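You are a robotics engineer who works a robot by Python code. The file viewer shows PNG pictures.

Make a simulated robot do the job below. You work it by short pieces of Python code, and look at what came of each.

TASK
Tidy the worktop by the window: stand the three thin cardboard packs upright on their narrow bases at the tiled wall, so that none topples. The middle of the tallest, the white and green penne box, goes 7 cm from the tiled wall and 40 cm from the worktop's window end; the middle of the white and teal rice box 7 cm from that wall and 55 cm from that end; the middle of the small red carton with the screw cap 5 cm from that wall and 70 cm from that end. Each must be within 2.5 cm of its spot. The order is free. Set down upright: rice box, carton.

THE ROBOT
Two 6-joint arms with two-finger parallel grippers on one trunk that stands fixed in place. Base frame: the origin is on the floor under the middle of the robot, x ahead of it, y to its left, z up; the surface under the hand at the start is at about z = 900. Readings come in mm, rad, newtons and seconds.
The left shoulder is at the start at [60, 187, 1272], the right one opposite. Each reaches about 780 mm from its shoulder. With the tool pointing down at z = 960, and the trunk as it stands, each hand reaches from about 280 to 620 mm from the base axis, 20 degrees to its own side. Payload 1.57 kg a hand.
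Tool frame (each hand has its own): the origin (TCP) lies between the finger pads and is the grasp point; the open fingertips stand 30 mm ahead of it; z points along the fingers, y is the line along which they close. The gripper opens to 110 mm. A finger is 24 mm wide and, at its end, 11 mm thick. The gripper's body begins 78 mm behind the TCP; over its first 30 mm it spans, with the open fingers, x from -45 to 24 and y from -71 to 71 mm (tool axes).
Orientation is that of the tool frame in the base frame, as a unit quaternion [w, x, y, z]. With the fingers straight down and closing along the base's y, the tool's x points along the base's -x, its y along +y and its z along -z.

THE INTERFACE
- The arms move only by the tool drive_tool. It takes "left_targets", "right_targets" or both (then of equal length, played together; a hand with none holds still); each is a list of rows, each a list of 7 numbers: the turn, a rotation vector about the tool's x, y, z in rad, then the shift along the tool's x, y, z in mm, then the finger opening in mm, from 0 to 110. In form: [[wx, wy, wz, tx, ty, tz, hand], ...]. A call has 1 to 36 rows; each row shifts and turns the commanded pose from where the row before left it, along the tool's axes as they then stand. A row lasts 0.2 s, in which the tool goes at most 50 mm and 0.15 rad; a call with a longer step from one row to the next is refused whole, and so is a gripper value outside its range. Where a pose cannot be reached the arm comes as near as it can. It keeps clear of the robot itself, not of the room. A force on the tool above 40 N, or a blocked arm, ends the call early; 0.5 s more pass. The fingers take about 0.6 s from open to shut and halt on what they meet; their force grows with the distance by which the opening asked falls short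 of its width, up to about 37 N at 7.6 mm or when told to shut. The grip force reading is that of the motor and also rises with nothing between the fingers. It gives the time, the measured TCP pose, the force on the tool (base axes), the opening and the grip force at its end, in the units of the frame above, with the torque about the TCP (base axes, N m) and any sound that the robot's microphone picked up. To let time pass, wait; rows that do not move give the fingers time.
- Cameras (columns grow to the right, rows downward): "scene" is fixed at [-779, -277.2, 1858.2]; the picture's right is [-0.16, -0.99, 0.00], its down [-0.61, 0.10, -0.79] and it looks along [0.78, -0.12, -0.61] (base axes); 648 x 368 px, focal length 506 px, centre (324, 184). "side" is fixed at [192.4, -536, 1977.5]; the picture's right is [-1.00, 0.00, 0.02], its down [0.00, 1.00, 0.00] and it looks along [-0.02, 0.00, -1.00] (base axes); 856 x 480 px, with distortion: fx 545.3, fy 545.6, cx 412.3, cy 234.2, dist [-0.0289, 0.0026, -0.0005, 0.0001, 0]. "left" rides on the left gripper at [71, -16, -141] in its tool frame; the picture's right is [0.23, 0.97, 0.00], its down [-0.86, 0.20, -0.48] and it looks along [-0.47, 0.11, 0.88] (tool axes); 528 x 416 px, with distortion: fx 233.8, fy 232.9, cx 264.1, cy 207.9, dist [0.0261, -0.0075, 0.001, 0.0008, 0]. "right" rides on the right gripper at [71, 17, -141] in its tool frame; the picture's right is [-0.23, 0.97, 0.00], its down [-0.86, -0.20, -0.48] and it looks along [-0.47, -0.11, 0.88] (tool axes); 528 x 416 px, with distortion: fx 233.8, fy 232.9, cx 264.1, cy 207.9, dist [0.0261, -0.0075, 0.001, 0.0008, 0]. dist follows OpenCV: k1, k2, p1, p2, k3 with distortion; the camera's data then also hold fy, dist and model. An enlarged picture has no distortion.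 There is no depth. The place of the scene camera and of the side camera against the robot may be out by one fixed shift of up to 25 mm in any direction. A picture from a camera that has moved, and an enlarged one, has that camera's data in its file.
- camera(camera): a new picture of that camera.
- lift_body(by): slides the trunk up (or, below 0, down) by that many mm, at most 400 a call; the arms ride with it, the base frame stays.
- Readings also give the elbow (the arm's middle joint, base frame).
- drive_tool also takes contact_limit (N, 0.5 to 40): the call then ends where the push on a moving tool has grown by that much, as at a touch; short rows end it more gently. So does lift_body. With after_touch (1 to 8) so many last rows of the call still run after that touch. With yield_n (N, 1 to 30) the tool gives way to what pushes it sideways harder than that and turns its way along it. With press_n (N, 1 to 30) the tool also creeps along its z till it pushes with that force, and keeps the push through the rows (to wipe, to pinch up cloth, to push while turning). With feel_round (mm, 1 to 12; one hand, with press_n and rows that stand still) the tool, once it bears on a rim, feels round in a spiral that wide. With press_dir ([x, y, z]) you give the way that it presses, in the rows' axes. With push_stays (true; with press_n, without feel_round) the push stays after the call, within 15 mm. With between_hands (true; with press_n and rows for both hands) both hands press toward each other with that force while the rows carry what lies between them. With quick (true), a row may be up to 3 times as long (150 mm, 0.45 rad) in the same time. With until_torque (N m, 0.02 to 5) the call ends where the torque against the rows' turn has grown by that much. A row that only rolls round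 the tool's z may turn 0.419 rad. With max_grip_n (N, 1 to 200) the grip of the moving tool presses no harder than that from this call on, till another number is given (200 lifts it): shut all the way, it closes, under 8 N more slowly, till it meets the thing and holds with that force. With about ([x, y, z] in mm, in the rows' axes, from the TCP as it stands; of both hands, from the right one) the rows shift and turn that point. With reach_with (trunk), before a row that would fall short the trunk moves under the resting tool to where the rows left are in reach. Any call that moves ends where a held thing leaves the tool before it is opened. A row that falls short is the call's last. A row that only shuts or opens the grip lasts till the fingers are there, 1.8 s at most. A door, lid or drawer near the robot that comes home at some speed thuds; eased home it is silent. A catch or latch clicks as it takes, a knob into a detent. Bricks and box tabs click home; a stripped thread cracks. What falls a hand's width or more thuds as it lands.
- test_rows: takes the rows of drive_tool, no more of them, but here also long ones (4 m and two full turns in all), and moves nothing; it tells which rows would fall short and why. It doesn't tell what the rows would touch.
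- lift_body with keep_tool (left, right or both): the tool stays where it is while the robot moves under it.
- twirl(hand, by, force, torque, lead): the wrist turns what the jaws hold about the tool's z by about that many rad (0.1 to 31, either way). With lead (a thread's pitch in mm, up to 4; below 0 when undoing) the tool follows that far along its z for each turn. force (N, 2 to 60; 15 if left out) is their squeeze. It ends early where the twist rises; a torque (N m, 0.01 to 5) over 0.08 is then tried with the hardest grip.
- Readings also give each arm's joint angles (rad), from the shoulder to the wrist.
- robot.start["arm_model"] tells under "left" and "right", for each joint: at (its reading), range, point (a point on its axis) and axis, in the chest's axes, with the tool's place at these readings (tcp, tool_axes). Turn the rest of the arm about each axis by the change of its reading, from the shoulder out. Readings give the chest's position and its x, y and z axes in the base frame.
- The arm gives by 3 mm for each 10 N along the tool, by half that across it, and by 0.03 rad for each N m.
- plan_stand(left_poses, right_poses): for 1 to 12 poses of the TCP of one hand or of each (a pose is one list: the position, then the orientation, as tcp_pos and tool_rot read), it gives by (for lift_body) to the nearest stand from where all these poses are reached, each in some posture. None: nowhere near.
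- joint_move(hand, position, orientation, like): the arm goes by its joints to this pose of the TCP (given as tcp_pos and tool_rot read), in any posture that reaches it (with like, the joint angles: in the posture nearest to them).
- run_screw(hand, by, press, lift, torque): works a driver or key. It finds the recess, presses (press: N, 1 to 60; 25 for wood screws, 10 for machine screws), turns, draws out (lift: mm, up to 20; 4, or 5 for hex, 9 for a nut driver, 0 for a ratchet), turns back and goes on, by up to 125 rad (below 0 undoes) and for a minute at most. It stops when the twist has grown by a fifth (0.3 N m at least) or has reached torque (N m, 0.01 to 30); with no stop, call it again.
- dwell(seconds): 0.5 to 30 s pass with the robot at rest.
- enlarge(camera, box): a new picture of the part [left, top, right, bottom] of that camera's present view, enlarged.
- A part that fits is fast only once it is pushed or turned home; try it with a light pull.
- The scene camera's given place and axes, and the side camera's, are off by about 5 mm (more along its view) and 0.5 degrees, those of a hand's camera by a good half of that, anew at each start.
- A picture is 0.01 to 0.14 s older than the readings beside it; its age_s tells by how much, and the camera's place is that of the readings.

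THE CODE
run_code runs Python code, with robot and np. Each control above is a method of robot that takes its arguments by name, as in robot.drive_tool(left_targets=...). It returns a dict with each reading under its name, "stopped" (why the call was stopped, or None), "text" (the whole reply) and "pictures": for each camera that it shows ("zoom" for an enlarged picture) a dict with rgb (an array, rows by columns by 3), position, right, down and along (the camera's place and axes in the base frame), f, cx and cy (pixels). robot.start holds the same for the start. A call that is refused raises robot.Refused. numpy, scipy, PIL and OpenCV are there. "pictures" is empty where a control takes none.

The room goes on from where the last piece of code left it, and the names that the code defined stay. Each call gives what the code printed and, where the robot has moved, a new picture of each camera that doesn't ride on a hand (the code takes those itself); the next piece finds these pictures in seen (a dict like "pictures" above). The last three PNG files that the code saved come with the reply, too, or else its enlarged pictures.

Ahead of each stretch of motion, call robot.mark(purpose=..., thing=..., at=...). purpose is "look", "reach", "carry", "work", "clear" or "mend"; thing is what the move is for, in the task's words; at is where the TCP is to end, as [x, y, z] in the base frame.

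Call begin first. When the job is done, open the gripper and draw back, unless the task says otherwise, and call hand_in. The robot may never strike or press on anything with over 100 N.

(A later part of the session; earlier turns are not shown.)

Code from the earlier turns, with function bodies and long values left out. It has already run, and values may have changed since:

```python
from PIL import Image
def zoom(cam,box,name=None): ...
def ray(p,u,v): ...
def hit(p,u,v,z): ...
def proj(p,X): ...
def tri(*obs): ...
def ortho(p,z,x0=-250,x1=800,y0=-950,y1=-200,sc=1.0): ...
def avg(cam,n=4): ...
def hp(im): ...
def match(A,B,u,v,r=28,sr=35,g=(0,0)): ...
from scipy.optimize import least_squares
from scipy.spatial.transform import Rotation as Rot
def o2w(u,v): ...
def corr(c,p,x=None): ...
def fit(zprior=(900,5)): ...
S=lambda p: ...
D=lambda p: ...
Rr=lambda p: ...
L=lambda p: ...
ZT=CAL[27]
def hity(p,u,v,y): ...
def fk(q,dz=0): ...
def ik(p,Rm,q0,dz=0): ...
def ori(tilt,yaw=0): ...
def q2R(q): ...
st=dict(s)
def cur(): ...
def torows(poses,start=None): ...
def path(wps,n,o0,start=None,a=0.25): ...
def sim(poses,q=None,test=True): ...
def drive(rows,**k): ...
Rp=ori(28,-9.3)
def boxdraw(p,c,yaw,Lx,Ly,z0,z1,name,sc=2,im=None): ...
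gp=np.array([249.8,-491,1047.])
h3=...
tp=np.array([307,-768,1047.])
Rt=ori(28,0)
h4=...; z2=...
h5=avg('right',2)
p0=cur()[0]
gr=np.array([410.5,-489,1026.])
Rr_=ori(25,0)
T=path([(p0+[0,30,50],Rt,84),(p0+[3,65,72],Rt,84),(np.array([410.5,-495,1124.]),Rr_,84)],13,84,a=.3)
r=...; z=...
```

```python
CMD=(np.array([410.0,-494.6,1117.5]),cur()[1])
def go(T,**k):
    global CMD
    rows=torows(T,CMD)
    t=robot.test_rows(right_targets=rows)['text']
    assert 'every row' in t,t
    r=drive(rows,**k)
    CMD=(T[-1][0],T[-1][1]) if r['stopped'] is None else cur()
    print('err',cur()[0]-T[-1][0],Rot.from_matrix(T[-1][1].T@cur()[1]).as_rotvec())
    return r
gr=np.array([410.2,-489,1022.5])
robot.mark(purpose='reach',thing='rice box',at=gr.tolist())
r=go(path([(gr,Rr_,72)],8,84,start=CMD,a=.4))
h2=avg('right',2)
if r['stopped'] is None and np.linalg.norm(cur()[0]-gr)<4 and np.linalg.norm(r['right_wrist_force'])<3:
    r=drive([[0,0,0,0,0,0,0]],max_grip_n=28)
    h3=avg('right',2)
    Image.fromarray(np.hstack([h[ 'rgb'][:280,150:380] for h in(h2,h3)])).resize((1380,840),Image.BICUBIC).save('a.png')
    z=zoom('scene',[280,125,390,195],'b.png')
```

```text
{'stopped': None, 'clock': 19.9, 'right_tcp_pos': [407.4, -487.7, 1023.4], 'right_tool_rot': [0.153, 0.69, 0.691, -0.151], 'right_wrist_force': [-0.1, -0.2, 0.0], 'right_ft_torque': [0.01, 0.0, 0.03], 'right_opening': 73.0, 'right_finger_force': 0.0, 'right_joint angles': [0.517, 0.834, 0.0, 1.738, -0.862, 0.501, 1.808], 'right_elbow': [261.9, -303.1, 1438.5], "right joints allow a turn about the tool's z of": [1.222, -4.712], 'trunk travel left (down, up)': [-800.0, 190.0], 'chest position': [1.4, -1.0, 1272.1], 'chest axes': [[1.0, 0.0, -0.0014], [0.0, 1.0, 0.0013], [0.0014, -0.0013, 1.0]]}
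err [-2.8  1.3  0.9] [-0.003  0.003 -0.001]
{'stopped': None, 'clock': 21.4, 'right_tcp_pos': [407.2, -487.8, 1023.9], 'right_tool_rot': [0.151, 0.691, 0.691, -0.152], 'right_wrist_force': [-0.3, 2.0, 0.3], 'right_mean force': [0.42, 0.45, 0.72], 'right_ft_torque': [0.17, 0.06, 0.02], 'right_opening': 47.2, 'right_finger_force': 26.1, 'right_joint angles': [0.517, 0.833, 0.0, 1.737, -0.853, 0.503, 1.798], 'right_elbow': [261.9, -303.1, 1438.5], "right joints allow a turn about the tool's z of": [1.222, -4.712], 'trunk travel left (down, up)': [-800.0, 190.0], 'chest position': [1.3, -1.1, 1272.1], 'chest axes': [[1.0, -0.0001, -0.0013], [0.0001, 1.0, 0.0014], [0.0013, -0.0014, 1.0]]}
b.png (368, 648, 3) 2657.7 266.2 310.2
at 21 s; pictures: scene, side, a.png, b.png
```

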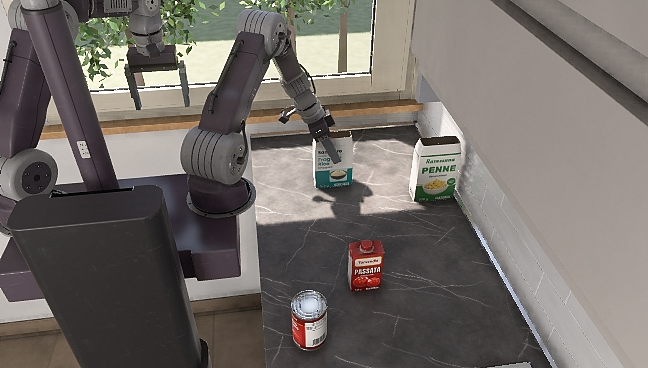

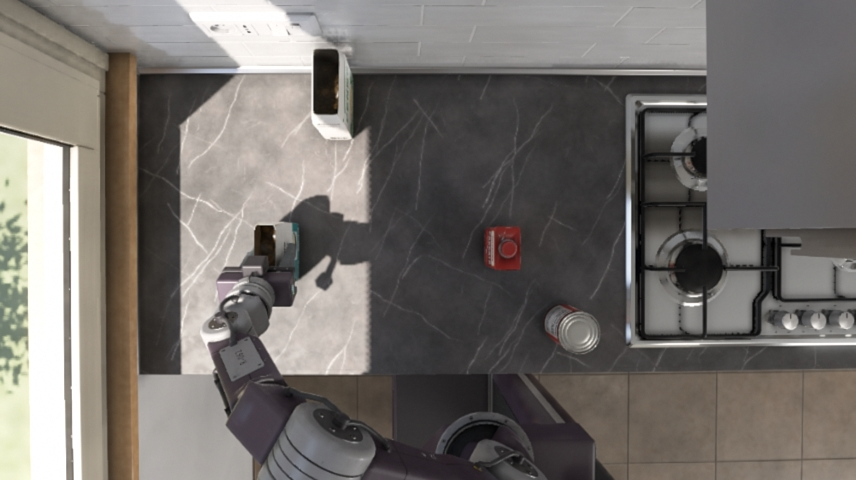

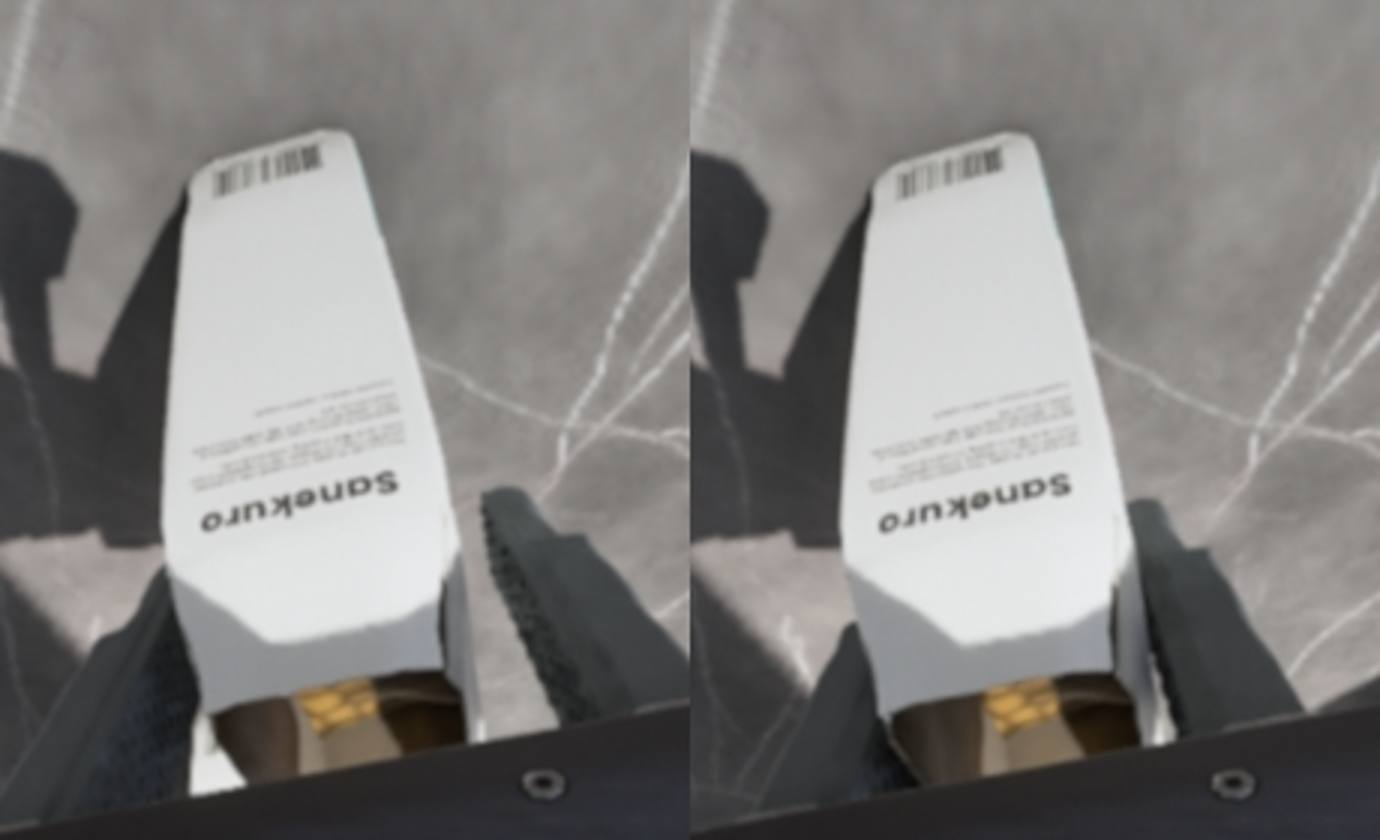

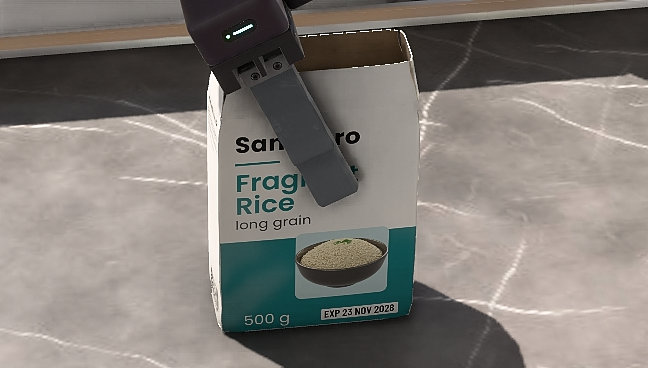

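```python
tr=np.array([157,-772,1023.5])
robot.mark(purpose='carry',thing='rice box',at=tr.tolist())
r=go(path([(gr+[-8,-3,42],Rr_,0)],4,0,start=CMD,a=.5))
h4=avg('right',2)
Image.fromarray(np.hstack([h[ 'rgb'][:280,150:380] for h in(h3,h4)])).resize((1380,840),Image.BICUBIC).save('a.png')
z=zoom('scene',[280,115,390,195],'b.png')
T=path([(np.array([235,-555,1066.]),Rr_,0),(np.array([165,-660,1062.]),Rr_,0),(tr+[0,18,32],Rr_,0),(tr+[0,0,12],Rr_,0)],17,0,start=CMD,a=.3)
sim(T,test=False)
```

```text
{'stopped': None, 'clock': 22.6, 'right_tcp_pos': [400.3, -491.8, 1064.7], 'right_tool_rot': [0.15, 0.69, 0.692, -0.15], 'right_wrist_force': [-0.3, 0.3, -4.8], 'right_ft_torque': [0.01, 0.01, -0.01], 'right_opening': 47.2, 'right_finger_force': 26.7, 'right_joint angles': [0.534, 0.716, 0.0, 1.765, -0.742, 0.559, 1.653], 'right_elbow': [243.7, -298.4, 1466.9], "right joints allow a turn about the tool's z of": [1.222, -4.712], 'trunk travel left (down, up)': [-800.0, 190.0], 'chest position': [1.8, -3.1, 1272.4], 'chest axes': [[1.0, 0.0, -0.0018], [0.0, 1.0, 0.0021], [0.0018, -0.0021, 1.0]]}
err [-1.9  0.2  0.2] [-0.001  0.009 -0.003]
b.png (368, 648, 3) 2325.5 273.4 317.4
[ 397. -492. 1065.] [ 0.54  0.72  0.    1.77 -0.77  0.55  1.67] 0.0 0
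[ 380. -494. 1065.] [ 0.57  0.69  0.    1.84 -0.82  0.51  1.7 ] 0.0 0
[ 356. -499. 1065.] [ 0.61  0.65  0.    1.93 -0.89  0.46  1.75] 0.0 0
[ 327. -507. 1066.] [ 0.68  0.61  0.    2.02 -0.99  0.4   1.79] 0.0 0
[ 297. -518. 1066.] [ 0.77  0.58  0.    2.09 -1.09  0.35  1.82] 0.0 0
[ 269. -533. 1066.] [ 0.86  0.56  0.    2.13 -1.19  0.3   1.83] 0.0 0
[ 245. -548. 1066.] [ 0.95  0.55  0.    2.14 -1.25  0.26  1.81] 0.0 0
[ 222. -566. 1066.] [ 1.04  0.56  0.    2.13 -1.25  0.23  1.74] 0.0 0
[ 200. -590. 1065.] [ 1.14  0.58  0.    2.08 -1.15  0.2   1.54] 0.0 0
[ 180. -619. 1064.] [ 1.22  0.63  0.    1.99 -0.9   0.19  1.21] 0.0 0
[ 167. -649. 1063.] [ 1.28  0.69  0.    1.86 -0.62  0.21  0.87] 0.0 0
[ 162. -680. 1061.] [ 1.31  0.76  0.    1.71 -0.41  0.27  0.63] 0.0 0
[ 159. -713. 1060.] [ 1.34  0.85  0.    1.53 -0.28  0.36  0.47] 0.0 0
[ 157. -742. 1057.] [ 1.36  0.93  0.    1.35 -0.21  0.44  0.38] 0.0 0
[ 157. -760. 1052.] [ 1.37  1.01  0.    1.21 -0.18  0.5   0.34] 0.0 0
[ 157. -769. 1040.] [ 1.37  1.07  0.    1.14 -0.17  0.52  0.33] 0.0 0
[ 157. -772. 1036.] [ 1.37  1.09  0.    1.11 -0.17  0.52  0.33] 0.0 0
at 23 s; pictures: scene, side, a.png, b.png
```

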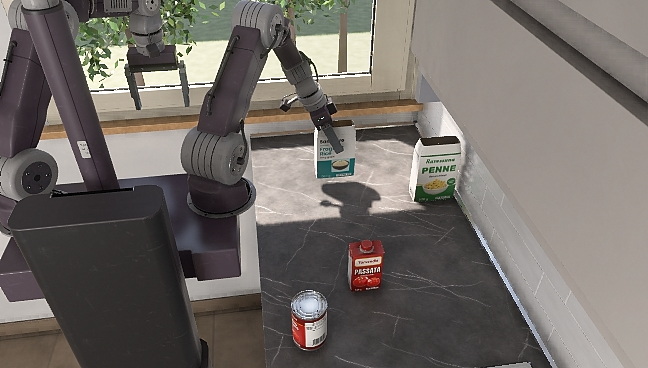

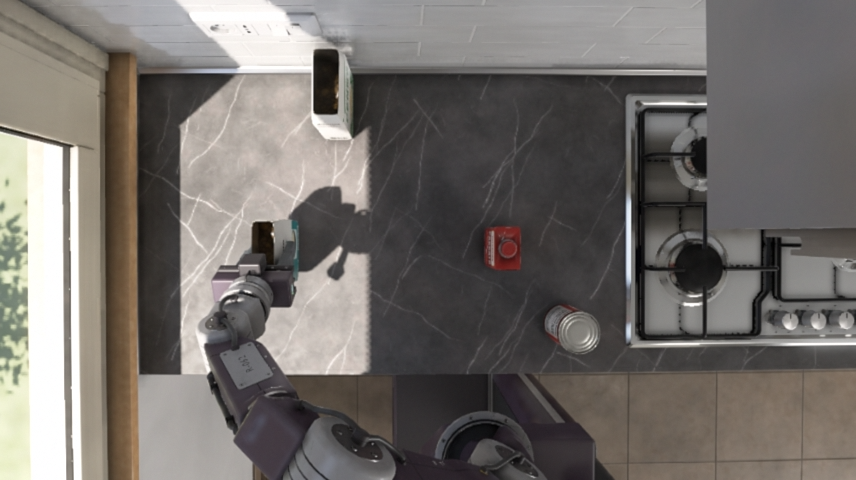

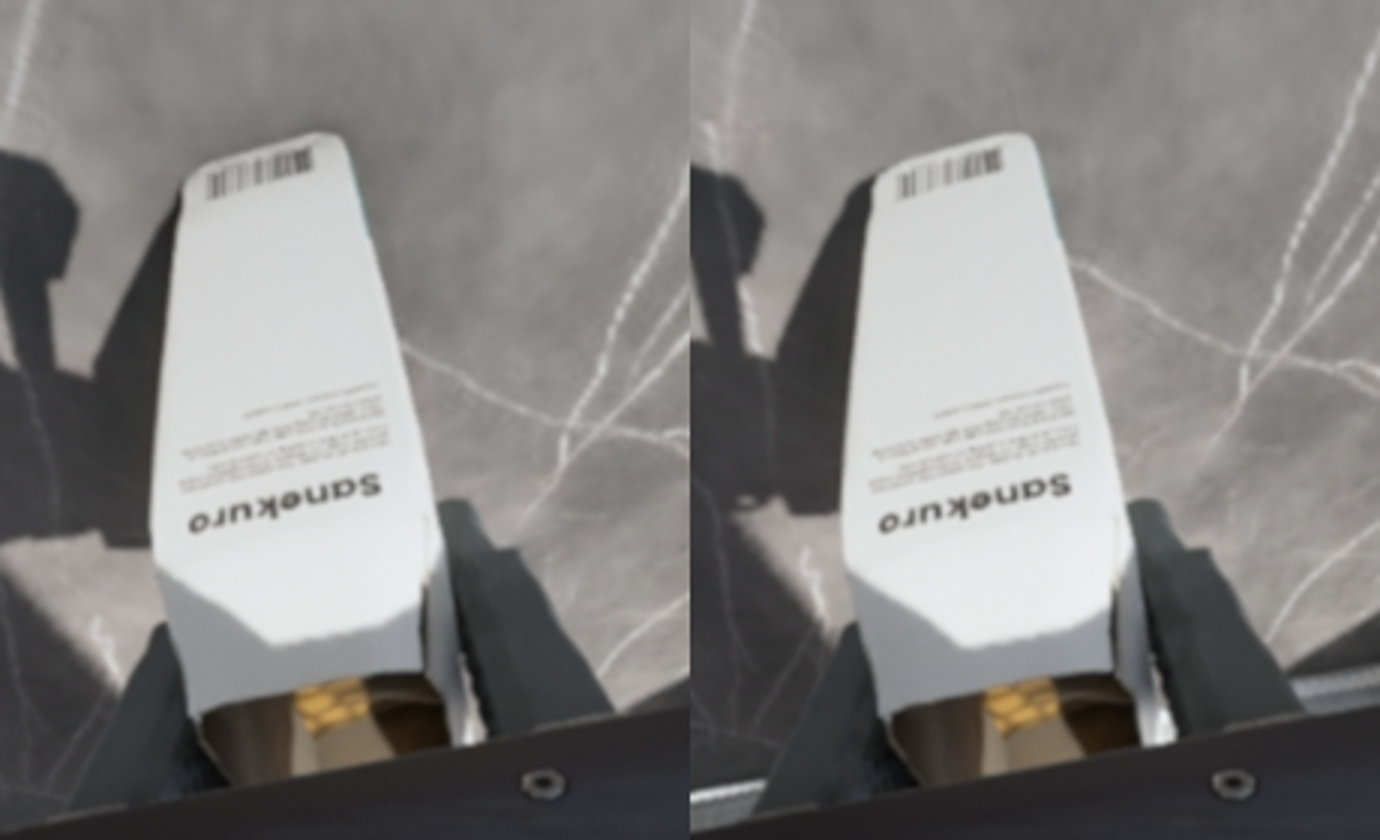

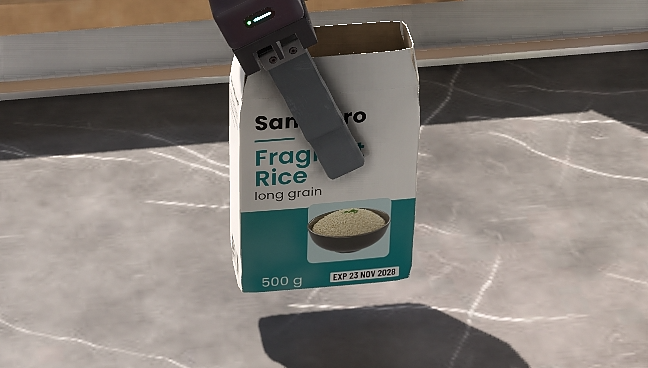

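```python
tr=np.array([158,-770,1023.5])
robot.mark(purpose='carry',thing='rice box',at=tr.tolist())
T=path([(np.array([245,-565,1072.]),Rr_,0),(np.array([172,-665,1068.]),Rr_,0),(tr+[0,18,32],Rr_,0),(tr+[0,0,10],Rr_,0)],18,0,start=CMD,a=.3)
r=go(T)
h5=avg('right',2)
def lower(z,Rm,lim=3.5):
    p=CMD[0].copy();n=max(1,int(np.ceil((p[2]-z)/2.5)))
    return go([(np.array([p[0],p[1],zz]),Rm,0) for zz in np.linspace(p[2],z,n+1)[1:]],contact_limit=lim)
if r['stopped'] is None and r['right_wrist_force'][2]<-3.3:
    r=lower(1018,Rr_)
h6=avg('right',2)
Image.fromarray(np.hstack([h[ 'rgb'][:280,150:380] for h in(h4,h5,h6)])).resize((1380,560),Image.BICUBIC).save('a.png')
z=zoom('scene',[385,140,515,245],'b.png')
```

```text
{'stopped': None, 'clock': 26.8, 'right_tcp_pos': [154.8, -769.4, 1033.8], 'right_tool_rot': [0.152, 0.692, 0.688, -0.154], 'right_wrist_force': [-0.1, 0.4, -5.5], 'right_ft_torque': [0.0, 0.03, 0.01], 'right_opening': 47.2, 'right_finger_force': 26.2, 'right_joint angles': [1.372, 1.058, 0.0, 1.169, -0.185, 0.49, 0.349], 'right_elbow': [111.0, -446.2, 1385.3], "right joints allow a turn about the tool's z of": [2.618, -3.316], 'trunk travel left (down, up)': [-800.0, 190.0], 'chest position': [1.0, -2.4, 1272.5], 'chest axes': [[1.0, 0.0, -0.0006], [0.0, 1.0, 0.003], [0.0006, -0.003, 1.0]]}
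err [-3.2  0.6  0.3] [ 0.004 -0.     0.005]
{'stopped': "stopped in row 7 (right hand): the force on the tool changed by as much as was asked; the commanded pose now lies on the row's line, as far along as the tool got", 'clock': 28.6, 'right_tcp_pos': [154.3, -768.4, 1023.6], 'right_tool_rot': [0.152, 0.692, 0.689, -0.153], 'right_wrist_force': [-0.1, -0.3, -5.1], 'right_ft_torque': [0.05, 0.03, 0.0], 'right_opening': 47.2, 'right_finger_force': 26.2, 'right_joint angles': [1.374, 1.079, 0.0, 1.164, -0.185, 0.478, 0.349], 'right_elbow': [113.5, -450.6, 1377.4], "right joints allow a turn about the tool's z of": [2.618, -3.316], 'trunk travel left (down, up)': [-800.0, 190.0], 'chest position': [1.1, -2.5, 1272.4], 'chest axes': [[1.0, 0.0, -0.0006], [0.0, 1.0, 0.0031], [0.0006, -0.0031, 1.0]], 'stopped in row 7 (right hand)': "the force on the tool changed by as much as was asked; the commanded pose now lies on the row's line, as far along as the tool got"}
err [-3.7  1.6  5.6] [0.002 0.002 0.004]
b.png (368, 648, 3) 1771.8 -117.6 154.2
at 29 s; pictures: scene, side, a.png, b.png
```

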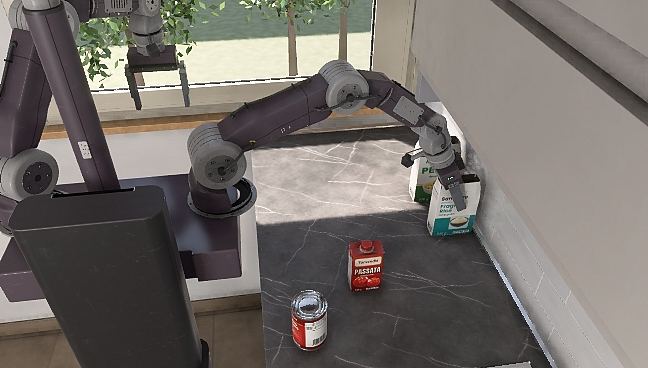

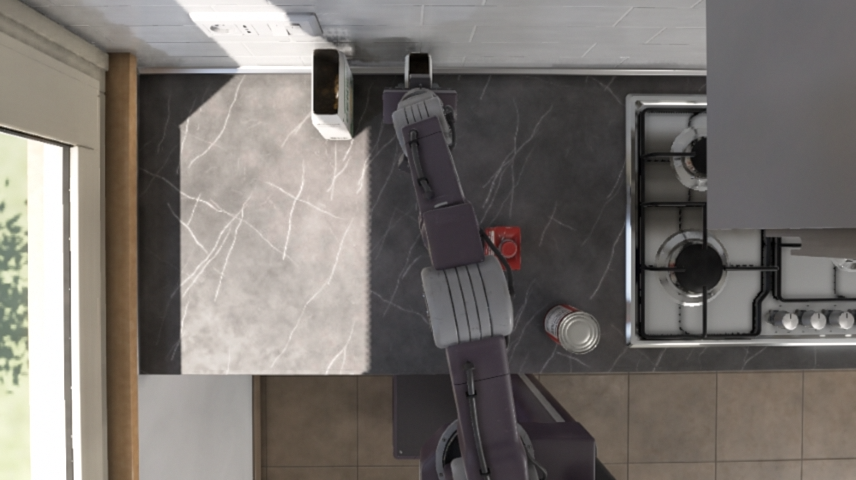

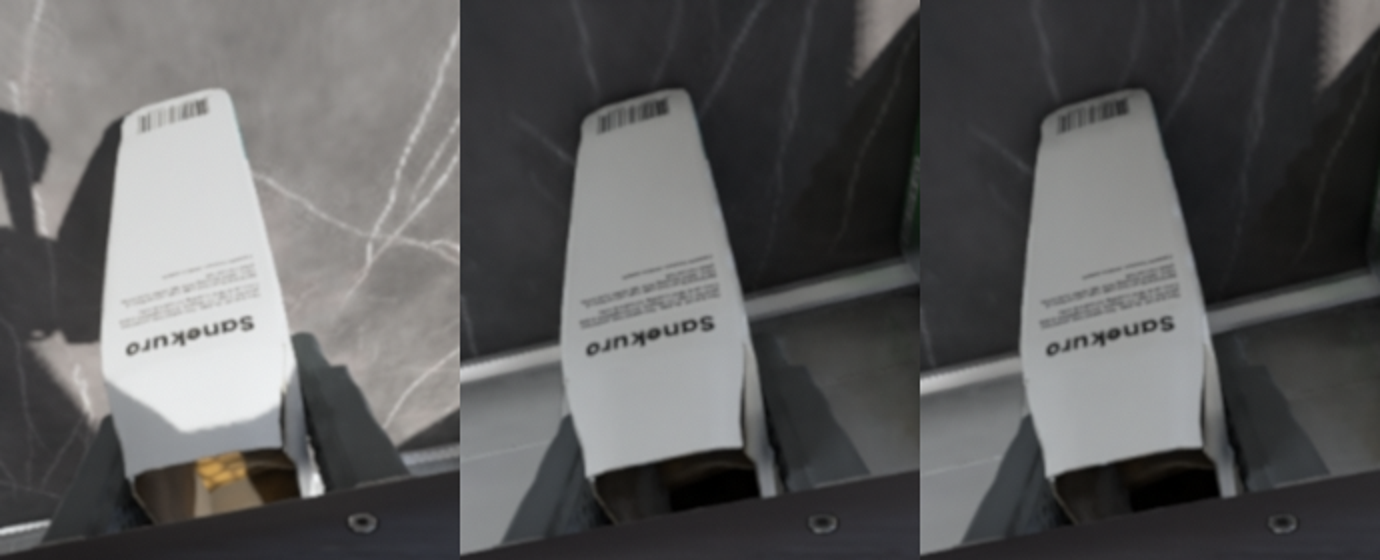

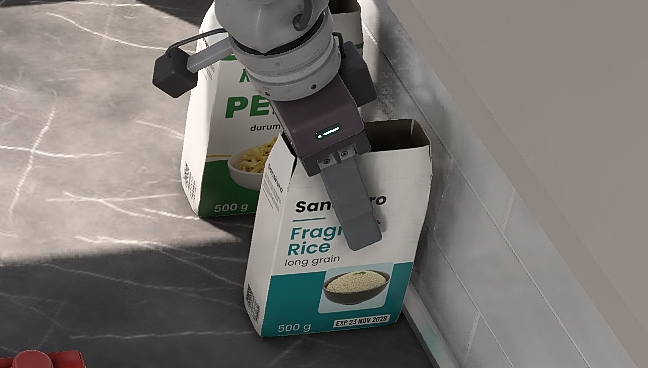

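```python
robot.mark(purpose='carry',thing='rice box',at=[154.3,-768.4,1022])
pd=CMD[0]+[0,0,-1.5];Rc=CMD[1]
r=go([(pd,Rc,0)])
robot.mark(purpose='clear',thing='rice box',at=[154,-720,1105])
r=go([(pd,Rc,80)])
z=zoom('scene',[385,140,515,245],'b.png')
gc=np.array([0,-500,990.]);tc=np.array([8,-793,990.])
for t in(14,17,20,23):
    print(t,*ik(gc,ori(t),[1.85,.7,0,2.5,-.2,-.5,0]),*ik(gc+[0,-10,90],ori(t),[1.85,.7,0,2.5,-.2,-.5,0]),*ik(tc,ori(t),[1.67,1.2,0,1,0,.5,0]))
```

```text
{'stopped': None, 'clock': 29.1, 'right_tcp_pos': [154.2, -768.4, 1023.8], 'right_tool_rot': [0.152, 0.692, 0.688, -0.154], 'right_wrist_force': [1.1, -1.0, -0.9], 'right_ft_torque': [0.09, -0.03, -0.02], 'right_opening': 47.2, 'right_finger_force': 26.4, 'right_joint angles': [1.374, 1.079, 0.0, 1.166, -0.188, 0.473, 0.351], 'right_elbow': [113.5, -450.6, 1377.4], "right joints allow a turn about the tool's z of": [2.618, -3.316], 'trunk travel left (down, up)': [-800.0, 190.0], 'chest position': [0.9, -1.9, 1272.6], 'chest axes': [[1.0, 0.0, -0.0005], [0.0, 1.0, 0.0026], [0.0005, -0.0026, 1.0]]}
err [-0.1  0.   1.7] [ 0.002 -0.002  0.001]
{'stopped': None, 'clock': 30.3, 'right_tcp_pos': [154.1, -768.2, 1023.8], 'right_tool_rot': [0.153, 0.692, 0.688, -0.156], 'right_wrist_force': [0.6, 0.1, -0.1], 'right_mean force': [-0.11, 0.15, -1.38], 'right_ft_torque': [0.0, 0.0, -0.03], 'right_opening': 80.2, 'right_finger_force': 0.1, 'right_joint angles': [1.374, 1.079, 0.0, 1.169, -0.195, 0.468, 0.358], 'right_elbow': [115.1, -446.8, 1376.3], "right joints allow a turn about the tool's z of": [2.618, -3.316], 'trunk travel left (down, up)': [-800.0, 190.0], 'chest position': [1.6, -3.5, 1270.7], 'chest axes': [[1.0, 0.0, -0.0005], [0.0, 1.0, 0.0022], [0.0005, -0.0022, 1.0]]}
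err [-0.2  0.2  1.7] [ 0.003 -0.006  0.001]
b.png (368, 648, 3) 1771.8 -117.6 154.2
14 [ 1.803  0.678  0.     2.373 -0.362 -0.158  0.132] 0.0 [ 1.795  0.357  0.     2.333  0.25   0.219 -0.462] 0.0 [ 1.666  1.541  0.     0.248  0.026  1.083 -0.104] 6.8
17 [ 1.815  0.682  0.     2.421 -0.279 -0.259  0.037] 0.0 [ 1.805  0.343  0.     2.386  0.506  0.141 -0.726] 0.0 [ 1.668  1.474  0.     0.402  0.034  0.971 -0.112] 0.0
20 [ 1.827  0.692  0.     2.465 -0.246 -0.364 -0.011] 0.0 [ 1.817  0.333  0.     2.438 -1.927 -0.089  1.697] 0.0 [ 1.67   1.348  0.     0.691  0.05   0.755 -0.13 ] 0.0
23 [ 1.84   0.708  0.     2.507 -0.23  -0.473 -0.043] 0.0 [ 1.829  0.328  0.     2.488 -1.002 -0.119  0.76 ] 0.0 [ 1.672  1.284  0.     0.852  0.07   0.607 -0.151] 0.0
at 30 s; pictures: scene, side, b.png
```

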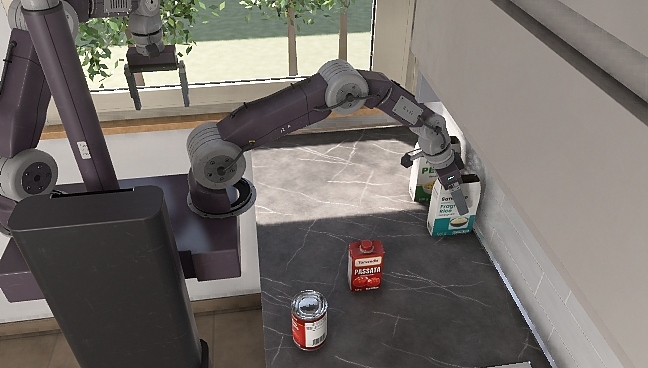

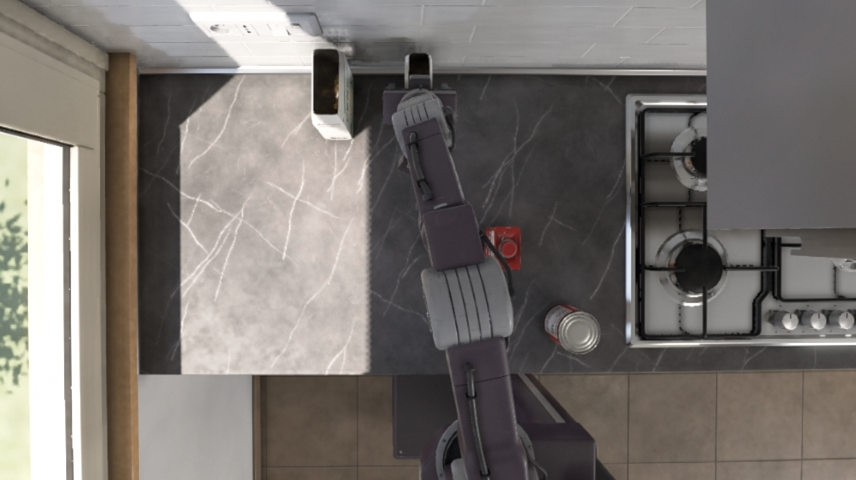

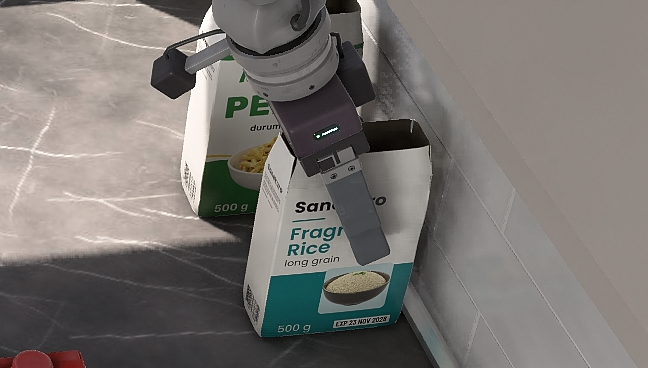

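```python
def smooth5(T,q5end,w=(1,1,1),ramp=None):
    q=np.array(st['right_joint angles']);q50=q[4];out=[];ii=[0,1,3,5,6];n=len(T)
    P_=np.array([CMD[0]]+[t[0] for t in T]);d=np.cumsum(np.linalg.norm(np.diff(P_,axis=0),axis=1));d/=d[-1]
    for k,(p,Rm,o) in enumerate(T):
        q[4]=q50+(q5end-q50)*d[k]
        def f(x):
            qq=q.copy();qq[ii]=x;a,b,_=fk(qq);return np.r_[5*(a-p),200*np.array(w)*Rot.from_matrix(b@Rm.T).as_rotvec()]
        q[ii]=least_squares(f,q[ii]).x
        b=fk(q)[1];print(p.round(0),q.round(2),np.degrees(Rot.from_matrix(b@Rm.T).as_rotvec()).round(1))
        out.append((p,b,o))
    return out
Rk=ori(23)
p0=CMD[0]
T0=path([(p0+[0,30,48],Rr_,80),(p0+[-3,75,82],Rr_,80),(np.array([1,-510,1088.]),Rk,84)],14,80,start=CMD,a=.3)
T=smooth5(T0,-0.26)
print(robot.test_rows(right_targets=torows(T,CMD))['text'])
T2=path([(gc,Rk,70)],8,84,start=T[-1][:2],a=.4)
print(robot.test_rows(right_targets=torows(T+T2,CMD))['text'])
```

```text
[ 154. -766. 1028.] [ 1.37  1.08  0.    1.16 -0.2   0.48  0.36] [-0.1  0.3 -0.1]
[ 154. -758. 1043.] [ 1.37  1.01  0.    1.23 -0.2   0.48  0.36] [-0.1  0.2 -0.1]
[ 154. -743. 1064.] [ 1.36  0.92  0.    1.34 -0.2   0.46  0.37] [-0.1  0.2 -0.1]
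[ 154. -721. 1088.] [ 1.36  0.8   0.    1.47 -0.21  0.45  0.38] [-0.  0. -0.]
[ 151. -695. 1104.] [ 1.35  0.69  0.    1.62 -0.22  0.41  0.4 ] [ 0.2 -0.3  0.1]
[ 146. -670. 1104.] [ 1.36  0.62  0.    1.76 -0.22  0.34  0.4 ] [ 0.5 -0.7  0.3]
[ 136. -645. 1104.] [ 1.37  0.55  0.    1.9  -0.22  0.28  0.4 ] [ 0.6 -1.   0.5]
[ 121. -620. 1103.] [ 1.4   0.49  0.    2.03 -0.23  0.22  0.38] [ 0.6 -1.   0.5]
[ 101. -595. 1102.] [ 1.45  0.43  0.    2.15 -0.24  0.15  0.34] [ 0.4 -0.7  0.3]
[  77. -570. 1099.] [ 1.51  0.37  0.    2.27 -0.24  0.09  0.29] [ 0.1 -0.2  0.1]
[  51. -547. 1096.] [ 1.59  0.33  0.    2.37 -0.25  0.02  0.23] [-0.3  0.8 -0.3]
[  25. -527. 1092.] [ 1.68  0.3   0.    2.45 -0.25 -0.03  0.16] [-0.5  1.9 -0.8]
[   7. -514. 1089.] [ 1.74  0.29  0.    2.49 -0.26 -0.06  0.1 ] [-0.6  2.8 -1.2]
[   1. -510. 1088.] [ 1.77  0.29  0.    2.51 -0.26 -0.07  0.08] [-0.6  3.1 -1.3]
every row is in reach
every row is in reach
at 30 s; pictures: scene, side
```

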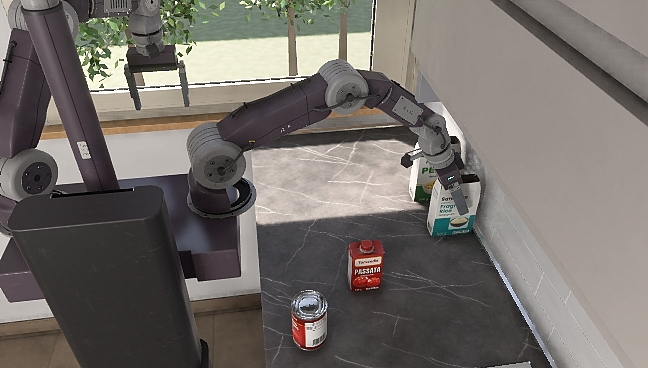

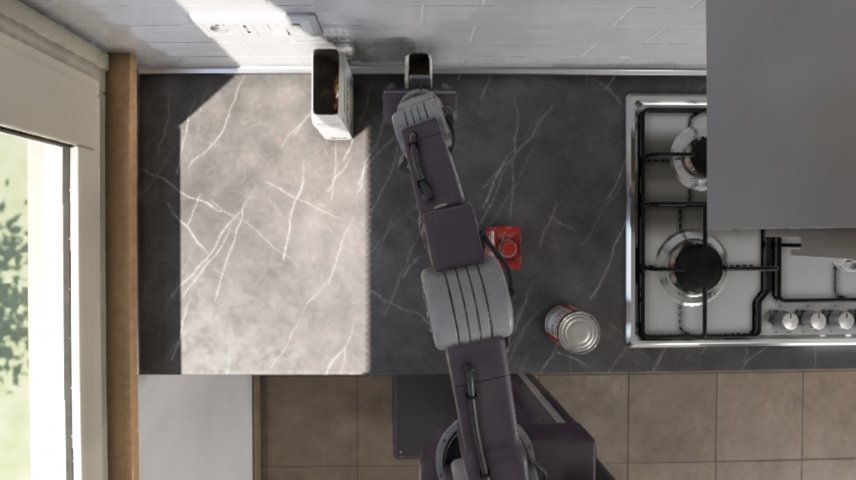

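```python
T0=path([(p0+[0,30,48],Rr_,80),(p0+[-3,75,82],Rr_,80),(np.array([8,-518,1090.]),Rk,84),(np.array([1,-504,1062.]),Rk,84)],16,80,start=CMD,a=.3)
T=smooth5(T0,-0.25)
robot.mark(purpose='reach',thing='red carton',at=gc.tolist())
r=go(T)
h1=avg('right',2)
boxdraw(Rr(h1),gc,0,43,74,ZT,1023.3,'a.png')
```

```text
[ 154. -766. 1027.] [ 1.37  1.08  0.    1.16 -0.2   0.48  0.36] [-0.1  0.2 -0.1]
[ 154. -760. 1040.] [ 1.37  1.03  0.    1.21 -0.2   0.48  0.36] [-0.1  0.2 -0.1]
[ 154. -748. 1058.] [ 1.37  0.95  0.    1.3  -0.2   0.47  0.37] [-0.1  0.2 -0.1]
[ 154. -731. 1078.] [ 1.36  0.85  0.    1.42 -0.2   0.45  0.38] [-0.  0. -0.]
[ 153. -707. 1100.] [ 1.35  0.73  0.    1.56 -0.21  0.43  0.39] [ 0.1 -0.2  0.1]
[ 149. -682. 1104.] [ 1.36  0.66  0.    1.69 -0.21  0.38  0.39] [ 0.3 -0.6  0.3]
[ 137. -658. 1104.] [ 1.37  0.59  0.    1.83 -0.22  0.31  0.39] [ 0.4 -0.8  0.3]
[ 118. -633. 1103.] [ 1.41  0.52  0.    1.97 -0.22  0.24  0.36] [ 0.3 -0.6  0.3]
[  95. -607. 1102.] [ 1.47  0.45  0.    2.1  -0.23  0.18  0.32] [ 0.1 -0.2  0.1]
[  69. -583. 1100.] [ 1.53  0.4   0.    2.21 -0.23  0.12  0.27] [-0.2  0.5 -0.2]
[  45. -560. 1098.] [ 1.6   0.35  0.    2.31 -0.24  0.06  0.21] [-0.5  1.4 -0.6]
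[  24. -539. 1095.] [ 1.67  0.32  0.    2.4  -0.24  0.01  0.15] [-0.6  2.2 -1. ]
[  11. -523. 1091.] [ 1.72  0.3   0.    2.46 -0.24 -0.03  0.11] [-0.6  2.8 -1.2]
[   5. -512. 1082.] [ 1.76  0.32  0.    2.5  -0.25 -0.09  0.08] [-0.5  2.7 -1.2]
[   2. -506. 1067.] [ 1.78  0.37  0.    2.53 -0.25 -0.17  0.05] [-0.3  2.3 -1. ]
[   1. -504. 1062.] [ 1.79  0.39  0.    2.53 -0.25 -0.19  0.04] [-0.3  2.1 -0.9]
{'stopped': None, 'clock': 33.4, 'right_tcp_pos': [20.0, -535.3, 1095.3], 'right_tool_rot': [0.127, 0.694, 0.69, -0.16], 'right_wrist_force': [0.1, -0.4, -0.5], 'right_ft_torque': [0.03, -0.02, 0.01], 'right_opening': 83.1, 'right_finger_force': 0.1, 'right_joint angles': [1.686, 0.304, 0.0, 2.414, -0.108, 0.009, 0.0], 'right_elbow': [46.0, -306.1, 1537.8], 'right hand out of reach, approached as far as the arm can': "row 13 (row 13: the arm can't take that pose from this posture; short by 17.0 mm and 0.0 rad)", "right joints allow a turn about the tool's z of": [5.411, -4.014], 'trunk travel left (down, up)': [-800.0, 190.0], 'chest position': [-0.7, -1.9, 1271.6], 'chest axes': [[1.0, 0.0, -0.0002], [0.0, 1.0, 0.0017], [0.0002, -0.0017, 1.0]]}
err [ 19.  -31.3  33.3] [ 0.007 -0.002 -0.004]
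at 33 s; pictures: scene, side, a.png
```

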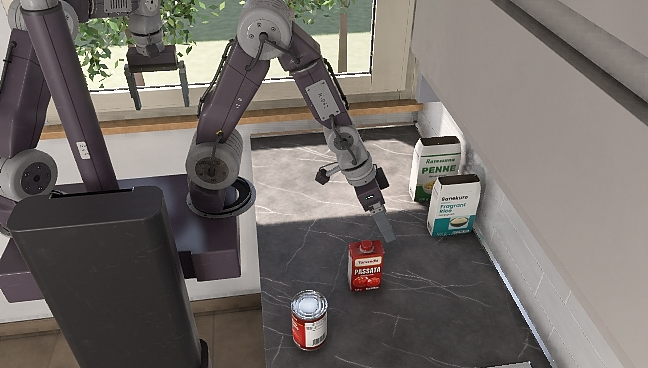

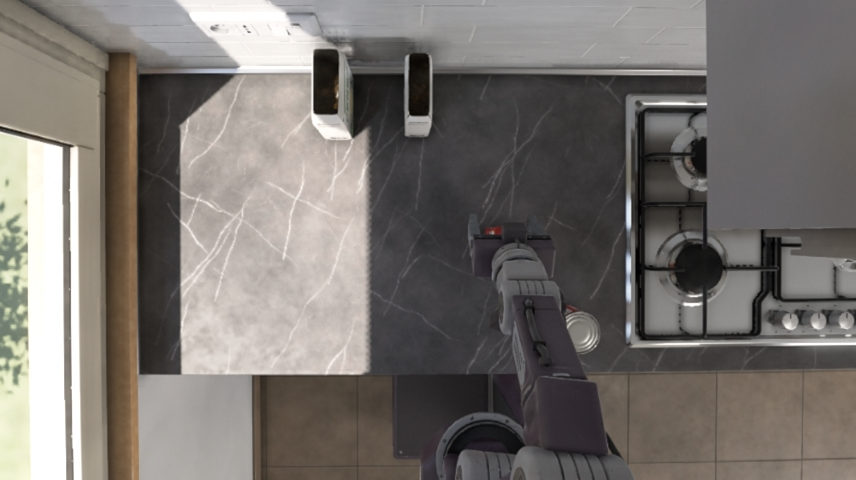

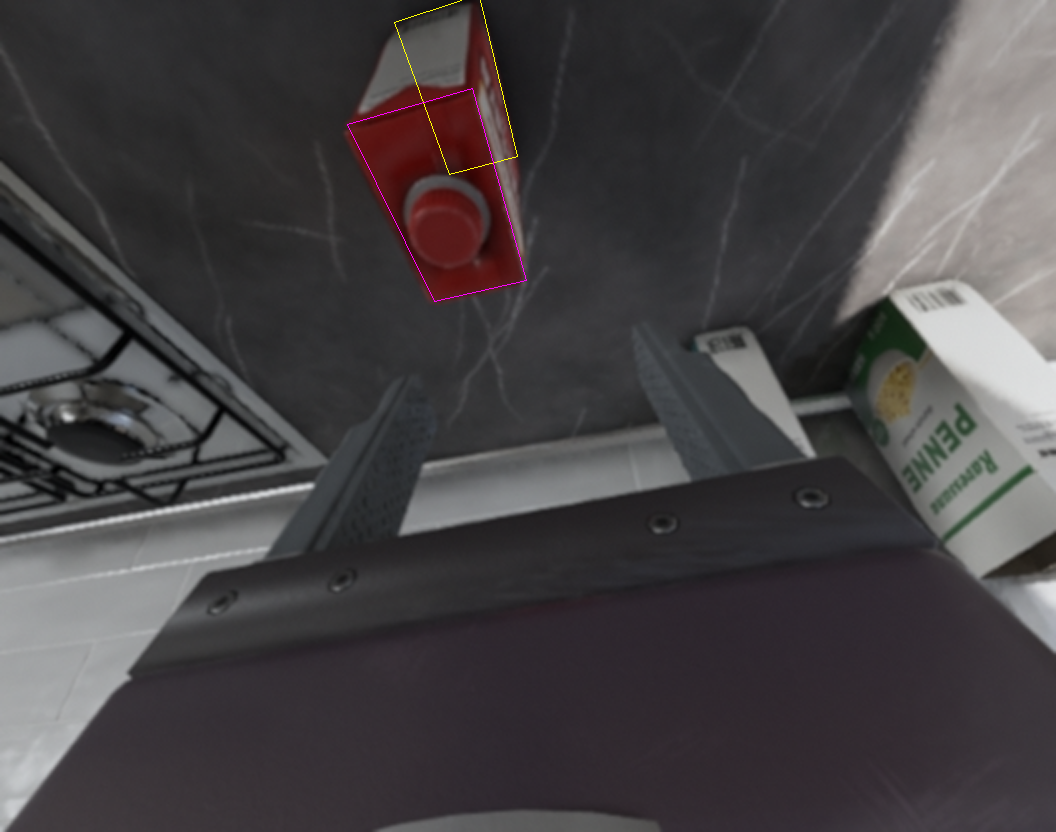

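```python
print(r['text'])
CMD=cur()
for tilt in(23,20,17):
    T0=path([(np.array([3,-512,1066.]),ori(tilt),84),(gc,ori(tilt),72)],9,84,start=CMD,a=.3)
    print(tilt,robot.test_rows(right_targets=torows(T0,CMD))['text'])
    sim(T0,test=False)
print(robot.test_rows(right_targets=[[0,0,0,0,0,0,84]])['text'])
```

```text
clock: 33.4
left_tcp_pos: [405.7, -43.2, 1231.9]
left_tool_rot: [0.0, 0.0, 1.0, 0.001]
left_wrist_force: [0.7, 0.1, 0.5]
left_ft_torque: [0.02, 0.02, 0.03]
left_opening: 109.8
left_finger_force: 0.0
left_joint angles: [-0.586, 0.48, 0.0, 1.356, 0.0, 1.306, 0.586]
left_elbow: [196.3, 98.1, 1508.5]
right_tcp_pos: [20.0, -535.3, 1095.3]
right_tool_rot: [0.127, 0.694, 0.69, -0.16]
right_wrist_force: [0.1, -0.4, -0.5]
right_ft_torque: [0.03, -0.02, 0.01]
right_opening: 83.1
right_finger_force: 0.1
right_joint angles: [1.686, 0.304, 0.0, 2.414, -0.108, 0.009, 0.0]
right_elbow: [46.0, -306.1, 1537.8]
right hand out of reach, approached as far as the arm can: row 13 (row 13: the arm can't take that pose from this posture; short by 17.0 mm and 0.0 rad)
right joints allow a turn about the tool's z of: [5.411, -4.014]
trunk travel left (down, up): [-800.0, 190.0]
chest position: [-0.7, -1.9, 1271.6]
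chest axes: [[1.0, 0.0, -0.0002], [0.0, 1.0, 0.0017], [0.0002, -0.0017, 1.0]]
23 every row is in reach
[  17. -532. 1092.] [ 1.7   0.32  0.    2.42 -1.35 -0.01  1.23] 0.0 84
[  11. -524. 1084.] [ 1.75  0.33  0.    2.45 -0.89 -0.07  0.72] 0.0 84
[   4. -515. 1072.] [ 1.8   0.37  0.    2.48 -0.74 -0.13  0.52] 0.0 84
[   2. -510. 1059.] [ 1.82  0.41  0.    2.5  -0.54 -0.19  0.3 ] 0.0 84
[   1. -506. 1044.] [ 1.83  0.47  0.    2.51 -0.4  -0.26  0.16] 0.0 82
[   1. -503. 1028.] [ 1.83  0.54  0.    2.52 -0.32 -0.33  0.06] 0.0 80
[   0. -501. 1010.] [ 1.84  0.62  0.    2.52 -0.27 -0.4   0.  ] 0.0 76
[   0. -500.  996.] [ 1.84  0.68  0.    2.51 -0.24 -0.45 -0.03] 0.0 73
[   0. -500.  990.] [ 1.84  0.71  0.    2.51 -0.23 -0.47 -0.04] 0.0 72
20 right hand would fall short: row 8 (row 8: joint 6 at its end (1 is at the shoulder); short by 17.0 mm and 0.017 rad; another posture of the arm reaches the last pose; with reach_with the robot looks for a place from which the rows are in reach)
[  18. -532. 1093.] [ 1.7   0.32  0.    2.41  0.73  0.02 -0.85] 0.0 84
[  11. -524. 1085.] [ 1.75  0.33  0.    2.42  1.25  0.05 -1.41] 0.0 84
[   5. -515. 1073.] [ 1.79  0.37  0.    2.43  1.59  0.07 -1.79] 0.0 84
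[   2. -510. 1060.] [ 1.81  0.41  0.    2.45  2.19  0.1  -2.41] 0.0 84
[   1. -506. 1045.] [ 1.81  0.46  0.    2.47  2.56  0.15 -2.8 ] 0.0 82
[   1. -503. 1029.] [ 1.82  0.53  0.    2.48  2.74  0.22 -2.99] 0.0 80
[   0. -501. 1011.] [ 1.84  0.6   0.    2.46  2.74  0.27 -3.  ] 3.8 76
[   0. -500.  996.] [ 1.85  0.66  0.    2.44  2.73  0.3  -3.  ] 7.3 73
[   0. -500.  990.] [ 1.86  0.69  0.    2.43  2.72  0.31 -3.  ] 8.5 72
17 right hand would fall short: row 9 (row 9: joint 6 at its end (1 is at the shoulder); short by 8.0 mm and 0.017 rad; another posture of the arm reaches the last pose; with reach_with the robot looks for a place from which the rows are in reach)
[  18. -532. 1093.] [ 1.7   0.32  0.    2.4   0.33  0.03 -0.45] 0.0 84
[  12. -525. 1086.] [ 1.74  0.34  0.    2.39  0.48  0.08 -0.64] 0.0 84
[   5. -517. 1076.] [ 1.78  0.37  0.    2.38  0.57  0.11 -0.77] 0.0 84
[   3. -511. 1063.] [ 1.79  0.41  0.    2.39  0.89  0.08 -1.11] 0.0 84
[   2. -507. 1049.] [ 1.8   0.45  0.    2.41  1.8   0.07 -2.02] 0.0 83
[   1. -503. 1032.] [ 1.81  0.52  0.    2.43  2.49  0.11 -2.72] 0.0 80
[   0. -501. 1012.] [ 1.81  0.59  0.    2.43  2.75  0.18 -2.98] 0.0 77
[   0. -500.  996.] [ 1.83  0.66  0.    2.41  2.75  0.22 -3.  ] 2.9 73
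[  -0. -500.  990.] [ 1.83  0.68  0.    2.41  2.75  0.24 -3.  ] 4.2 72
every row is in reach
at 33 s; pictures: scene, side
```

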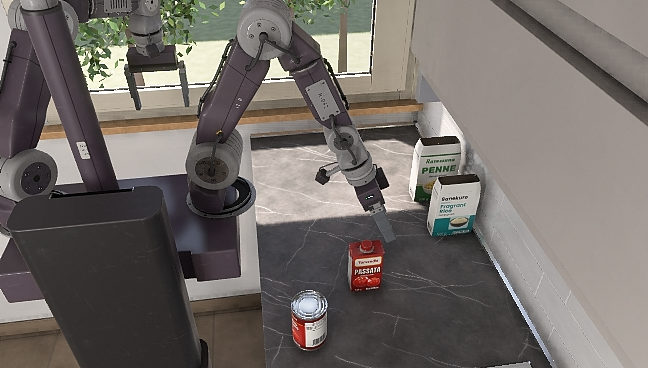

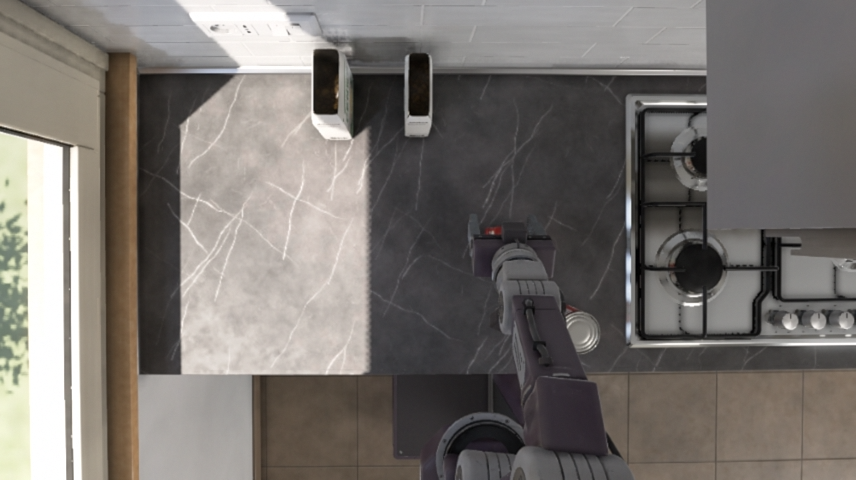

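```python
pj=np.array([1,-508,1066.]);Rj=Rot.from_rotvec(np.radians([-.3,2.1,-.9])).as_matrix()@Rk
qj,e=ik(pj,Rj,[1.79,.39,0,2.53,-.25,-.19,.04]);print(qj,e)
q0=np.array(st['right_joint angles'])
for u in np.linspace(0,1,5): print(fk(q0+(qj-q0)*u)[0])
def R2q(Rm): x=Rot.from_matrix(Rm).as_quat();return [float(x[3]),*map(float,x[:3])]
def jm(p,Rm,q):
    global CMD
    r=robot.joint_move(hand='right',position=[float(x) for x in p],orientation=R2q(Rm),like=[float(x) for x in q])
    st.update({a:b for a,b in r.items() if a!='pictures'})
    print({a:b for a,b in r.items() if a not in('pictures','text') and not a.startswith('left')})
    CMD=(np.array(p),Rm);print('err',cur()[0]-p,Rot.from_matrix(Rm.T@cur()[1]).as_rotvec());return r
robot.mark(purpose='reach',thing='red carton',at=gc.tolist())
r=jm(pj,Rj,qj)
h1=avg('right',2)
boxdraw(Rr(h1),gc,0,43,74,ZT,1023.3,'a.png')
```

```text
[ 1.787  0.378  0.     2.517 -0.281 -0.166  0.079] 0.0
[  19.767 -533.808 1096.275]
[  13.208 -527.899 1088.234]
[   7.888 -521.603 1080.497]
[   3.816 -514.957 1073.077]
[   1. -508. 1066.]
{'stopped': None, 'clock': 34.4, 'right_tcp_pos': [-0.1, -508.3, 1066.8], 'right_tool_rot': [0.129, 0.695, 0.69, -0.156], 'right_wrist_force': [0.4, 0.2, -0.1], 'right_ft_torque': [0.06, 0.0, 0.0], 'right_opening': 83.1, 'right_finger_force': 0.0, 'right_joint angles': [1.792, 0.37, 0.0, 2.524, -0.293, -0.164, 0.084], 'right_elbow': [32.4, -314.6, 1527.4], 'trunk travel left (down, up)': [-800.0, 190.0], 'chest position': [-1.1, -1.5, 1271.6], 'chest axes': [[1.0, 0.0, 0.0001], [0.0, 1.0, 0.0013], [-0.0001, -0.0013, 1.0]]}
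err [-1.1 -0.3  0.8] [-0.001  0.001 -0.001]
at 34 s; pictures: scene, side, a.png
```

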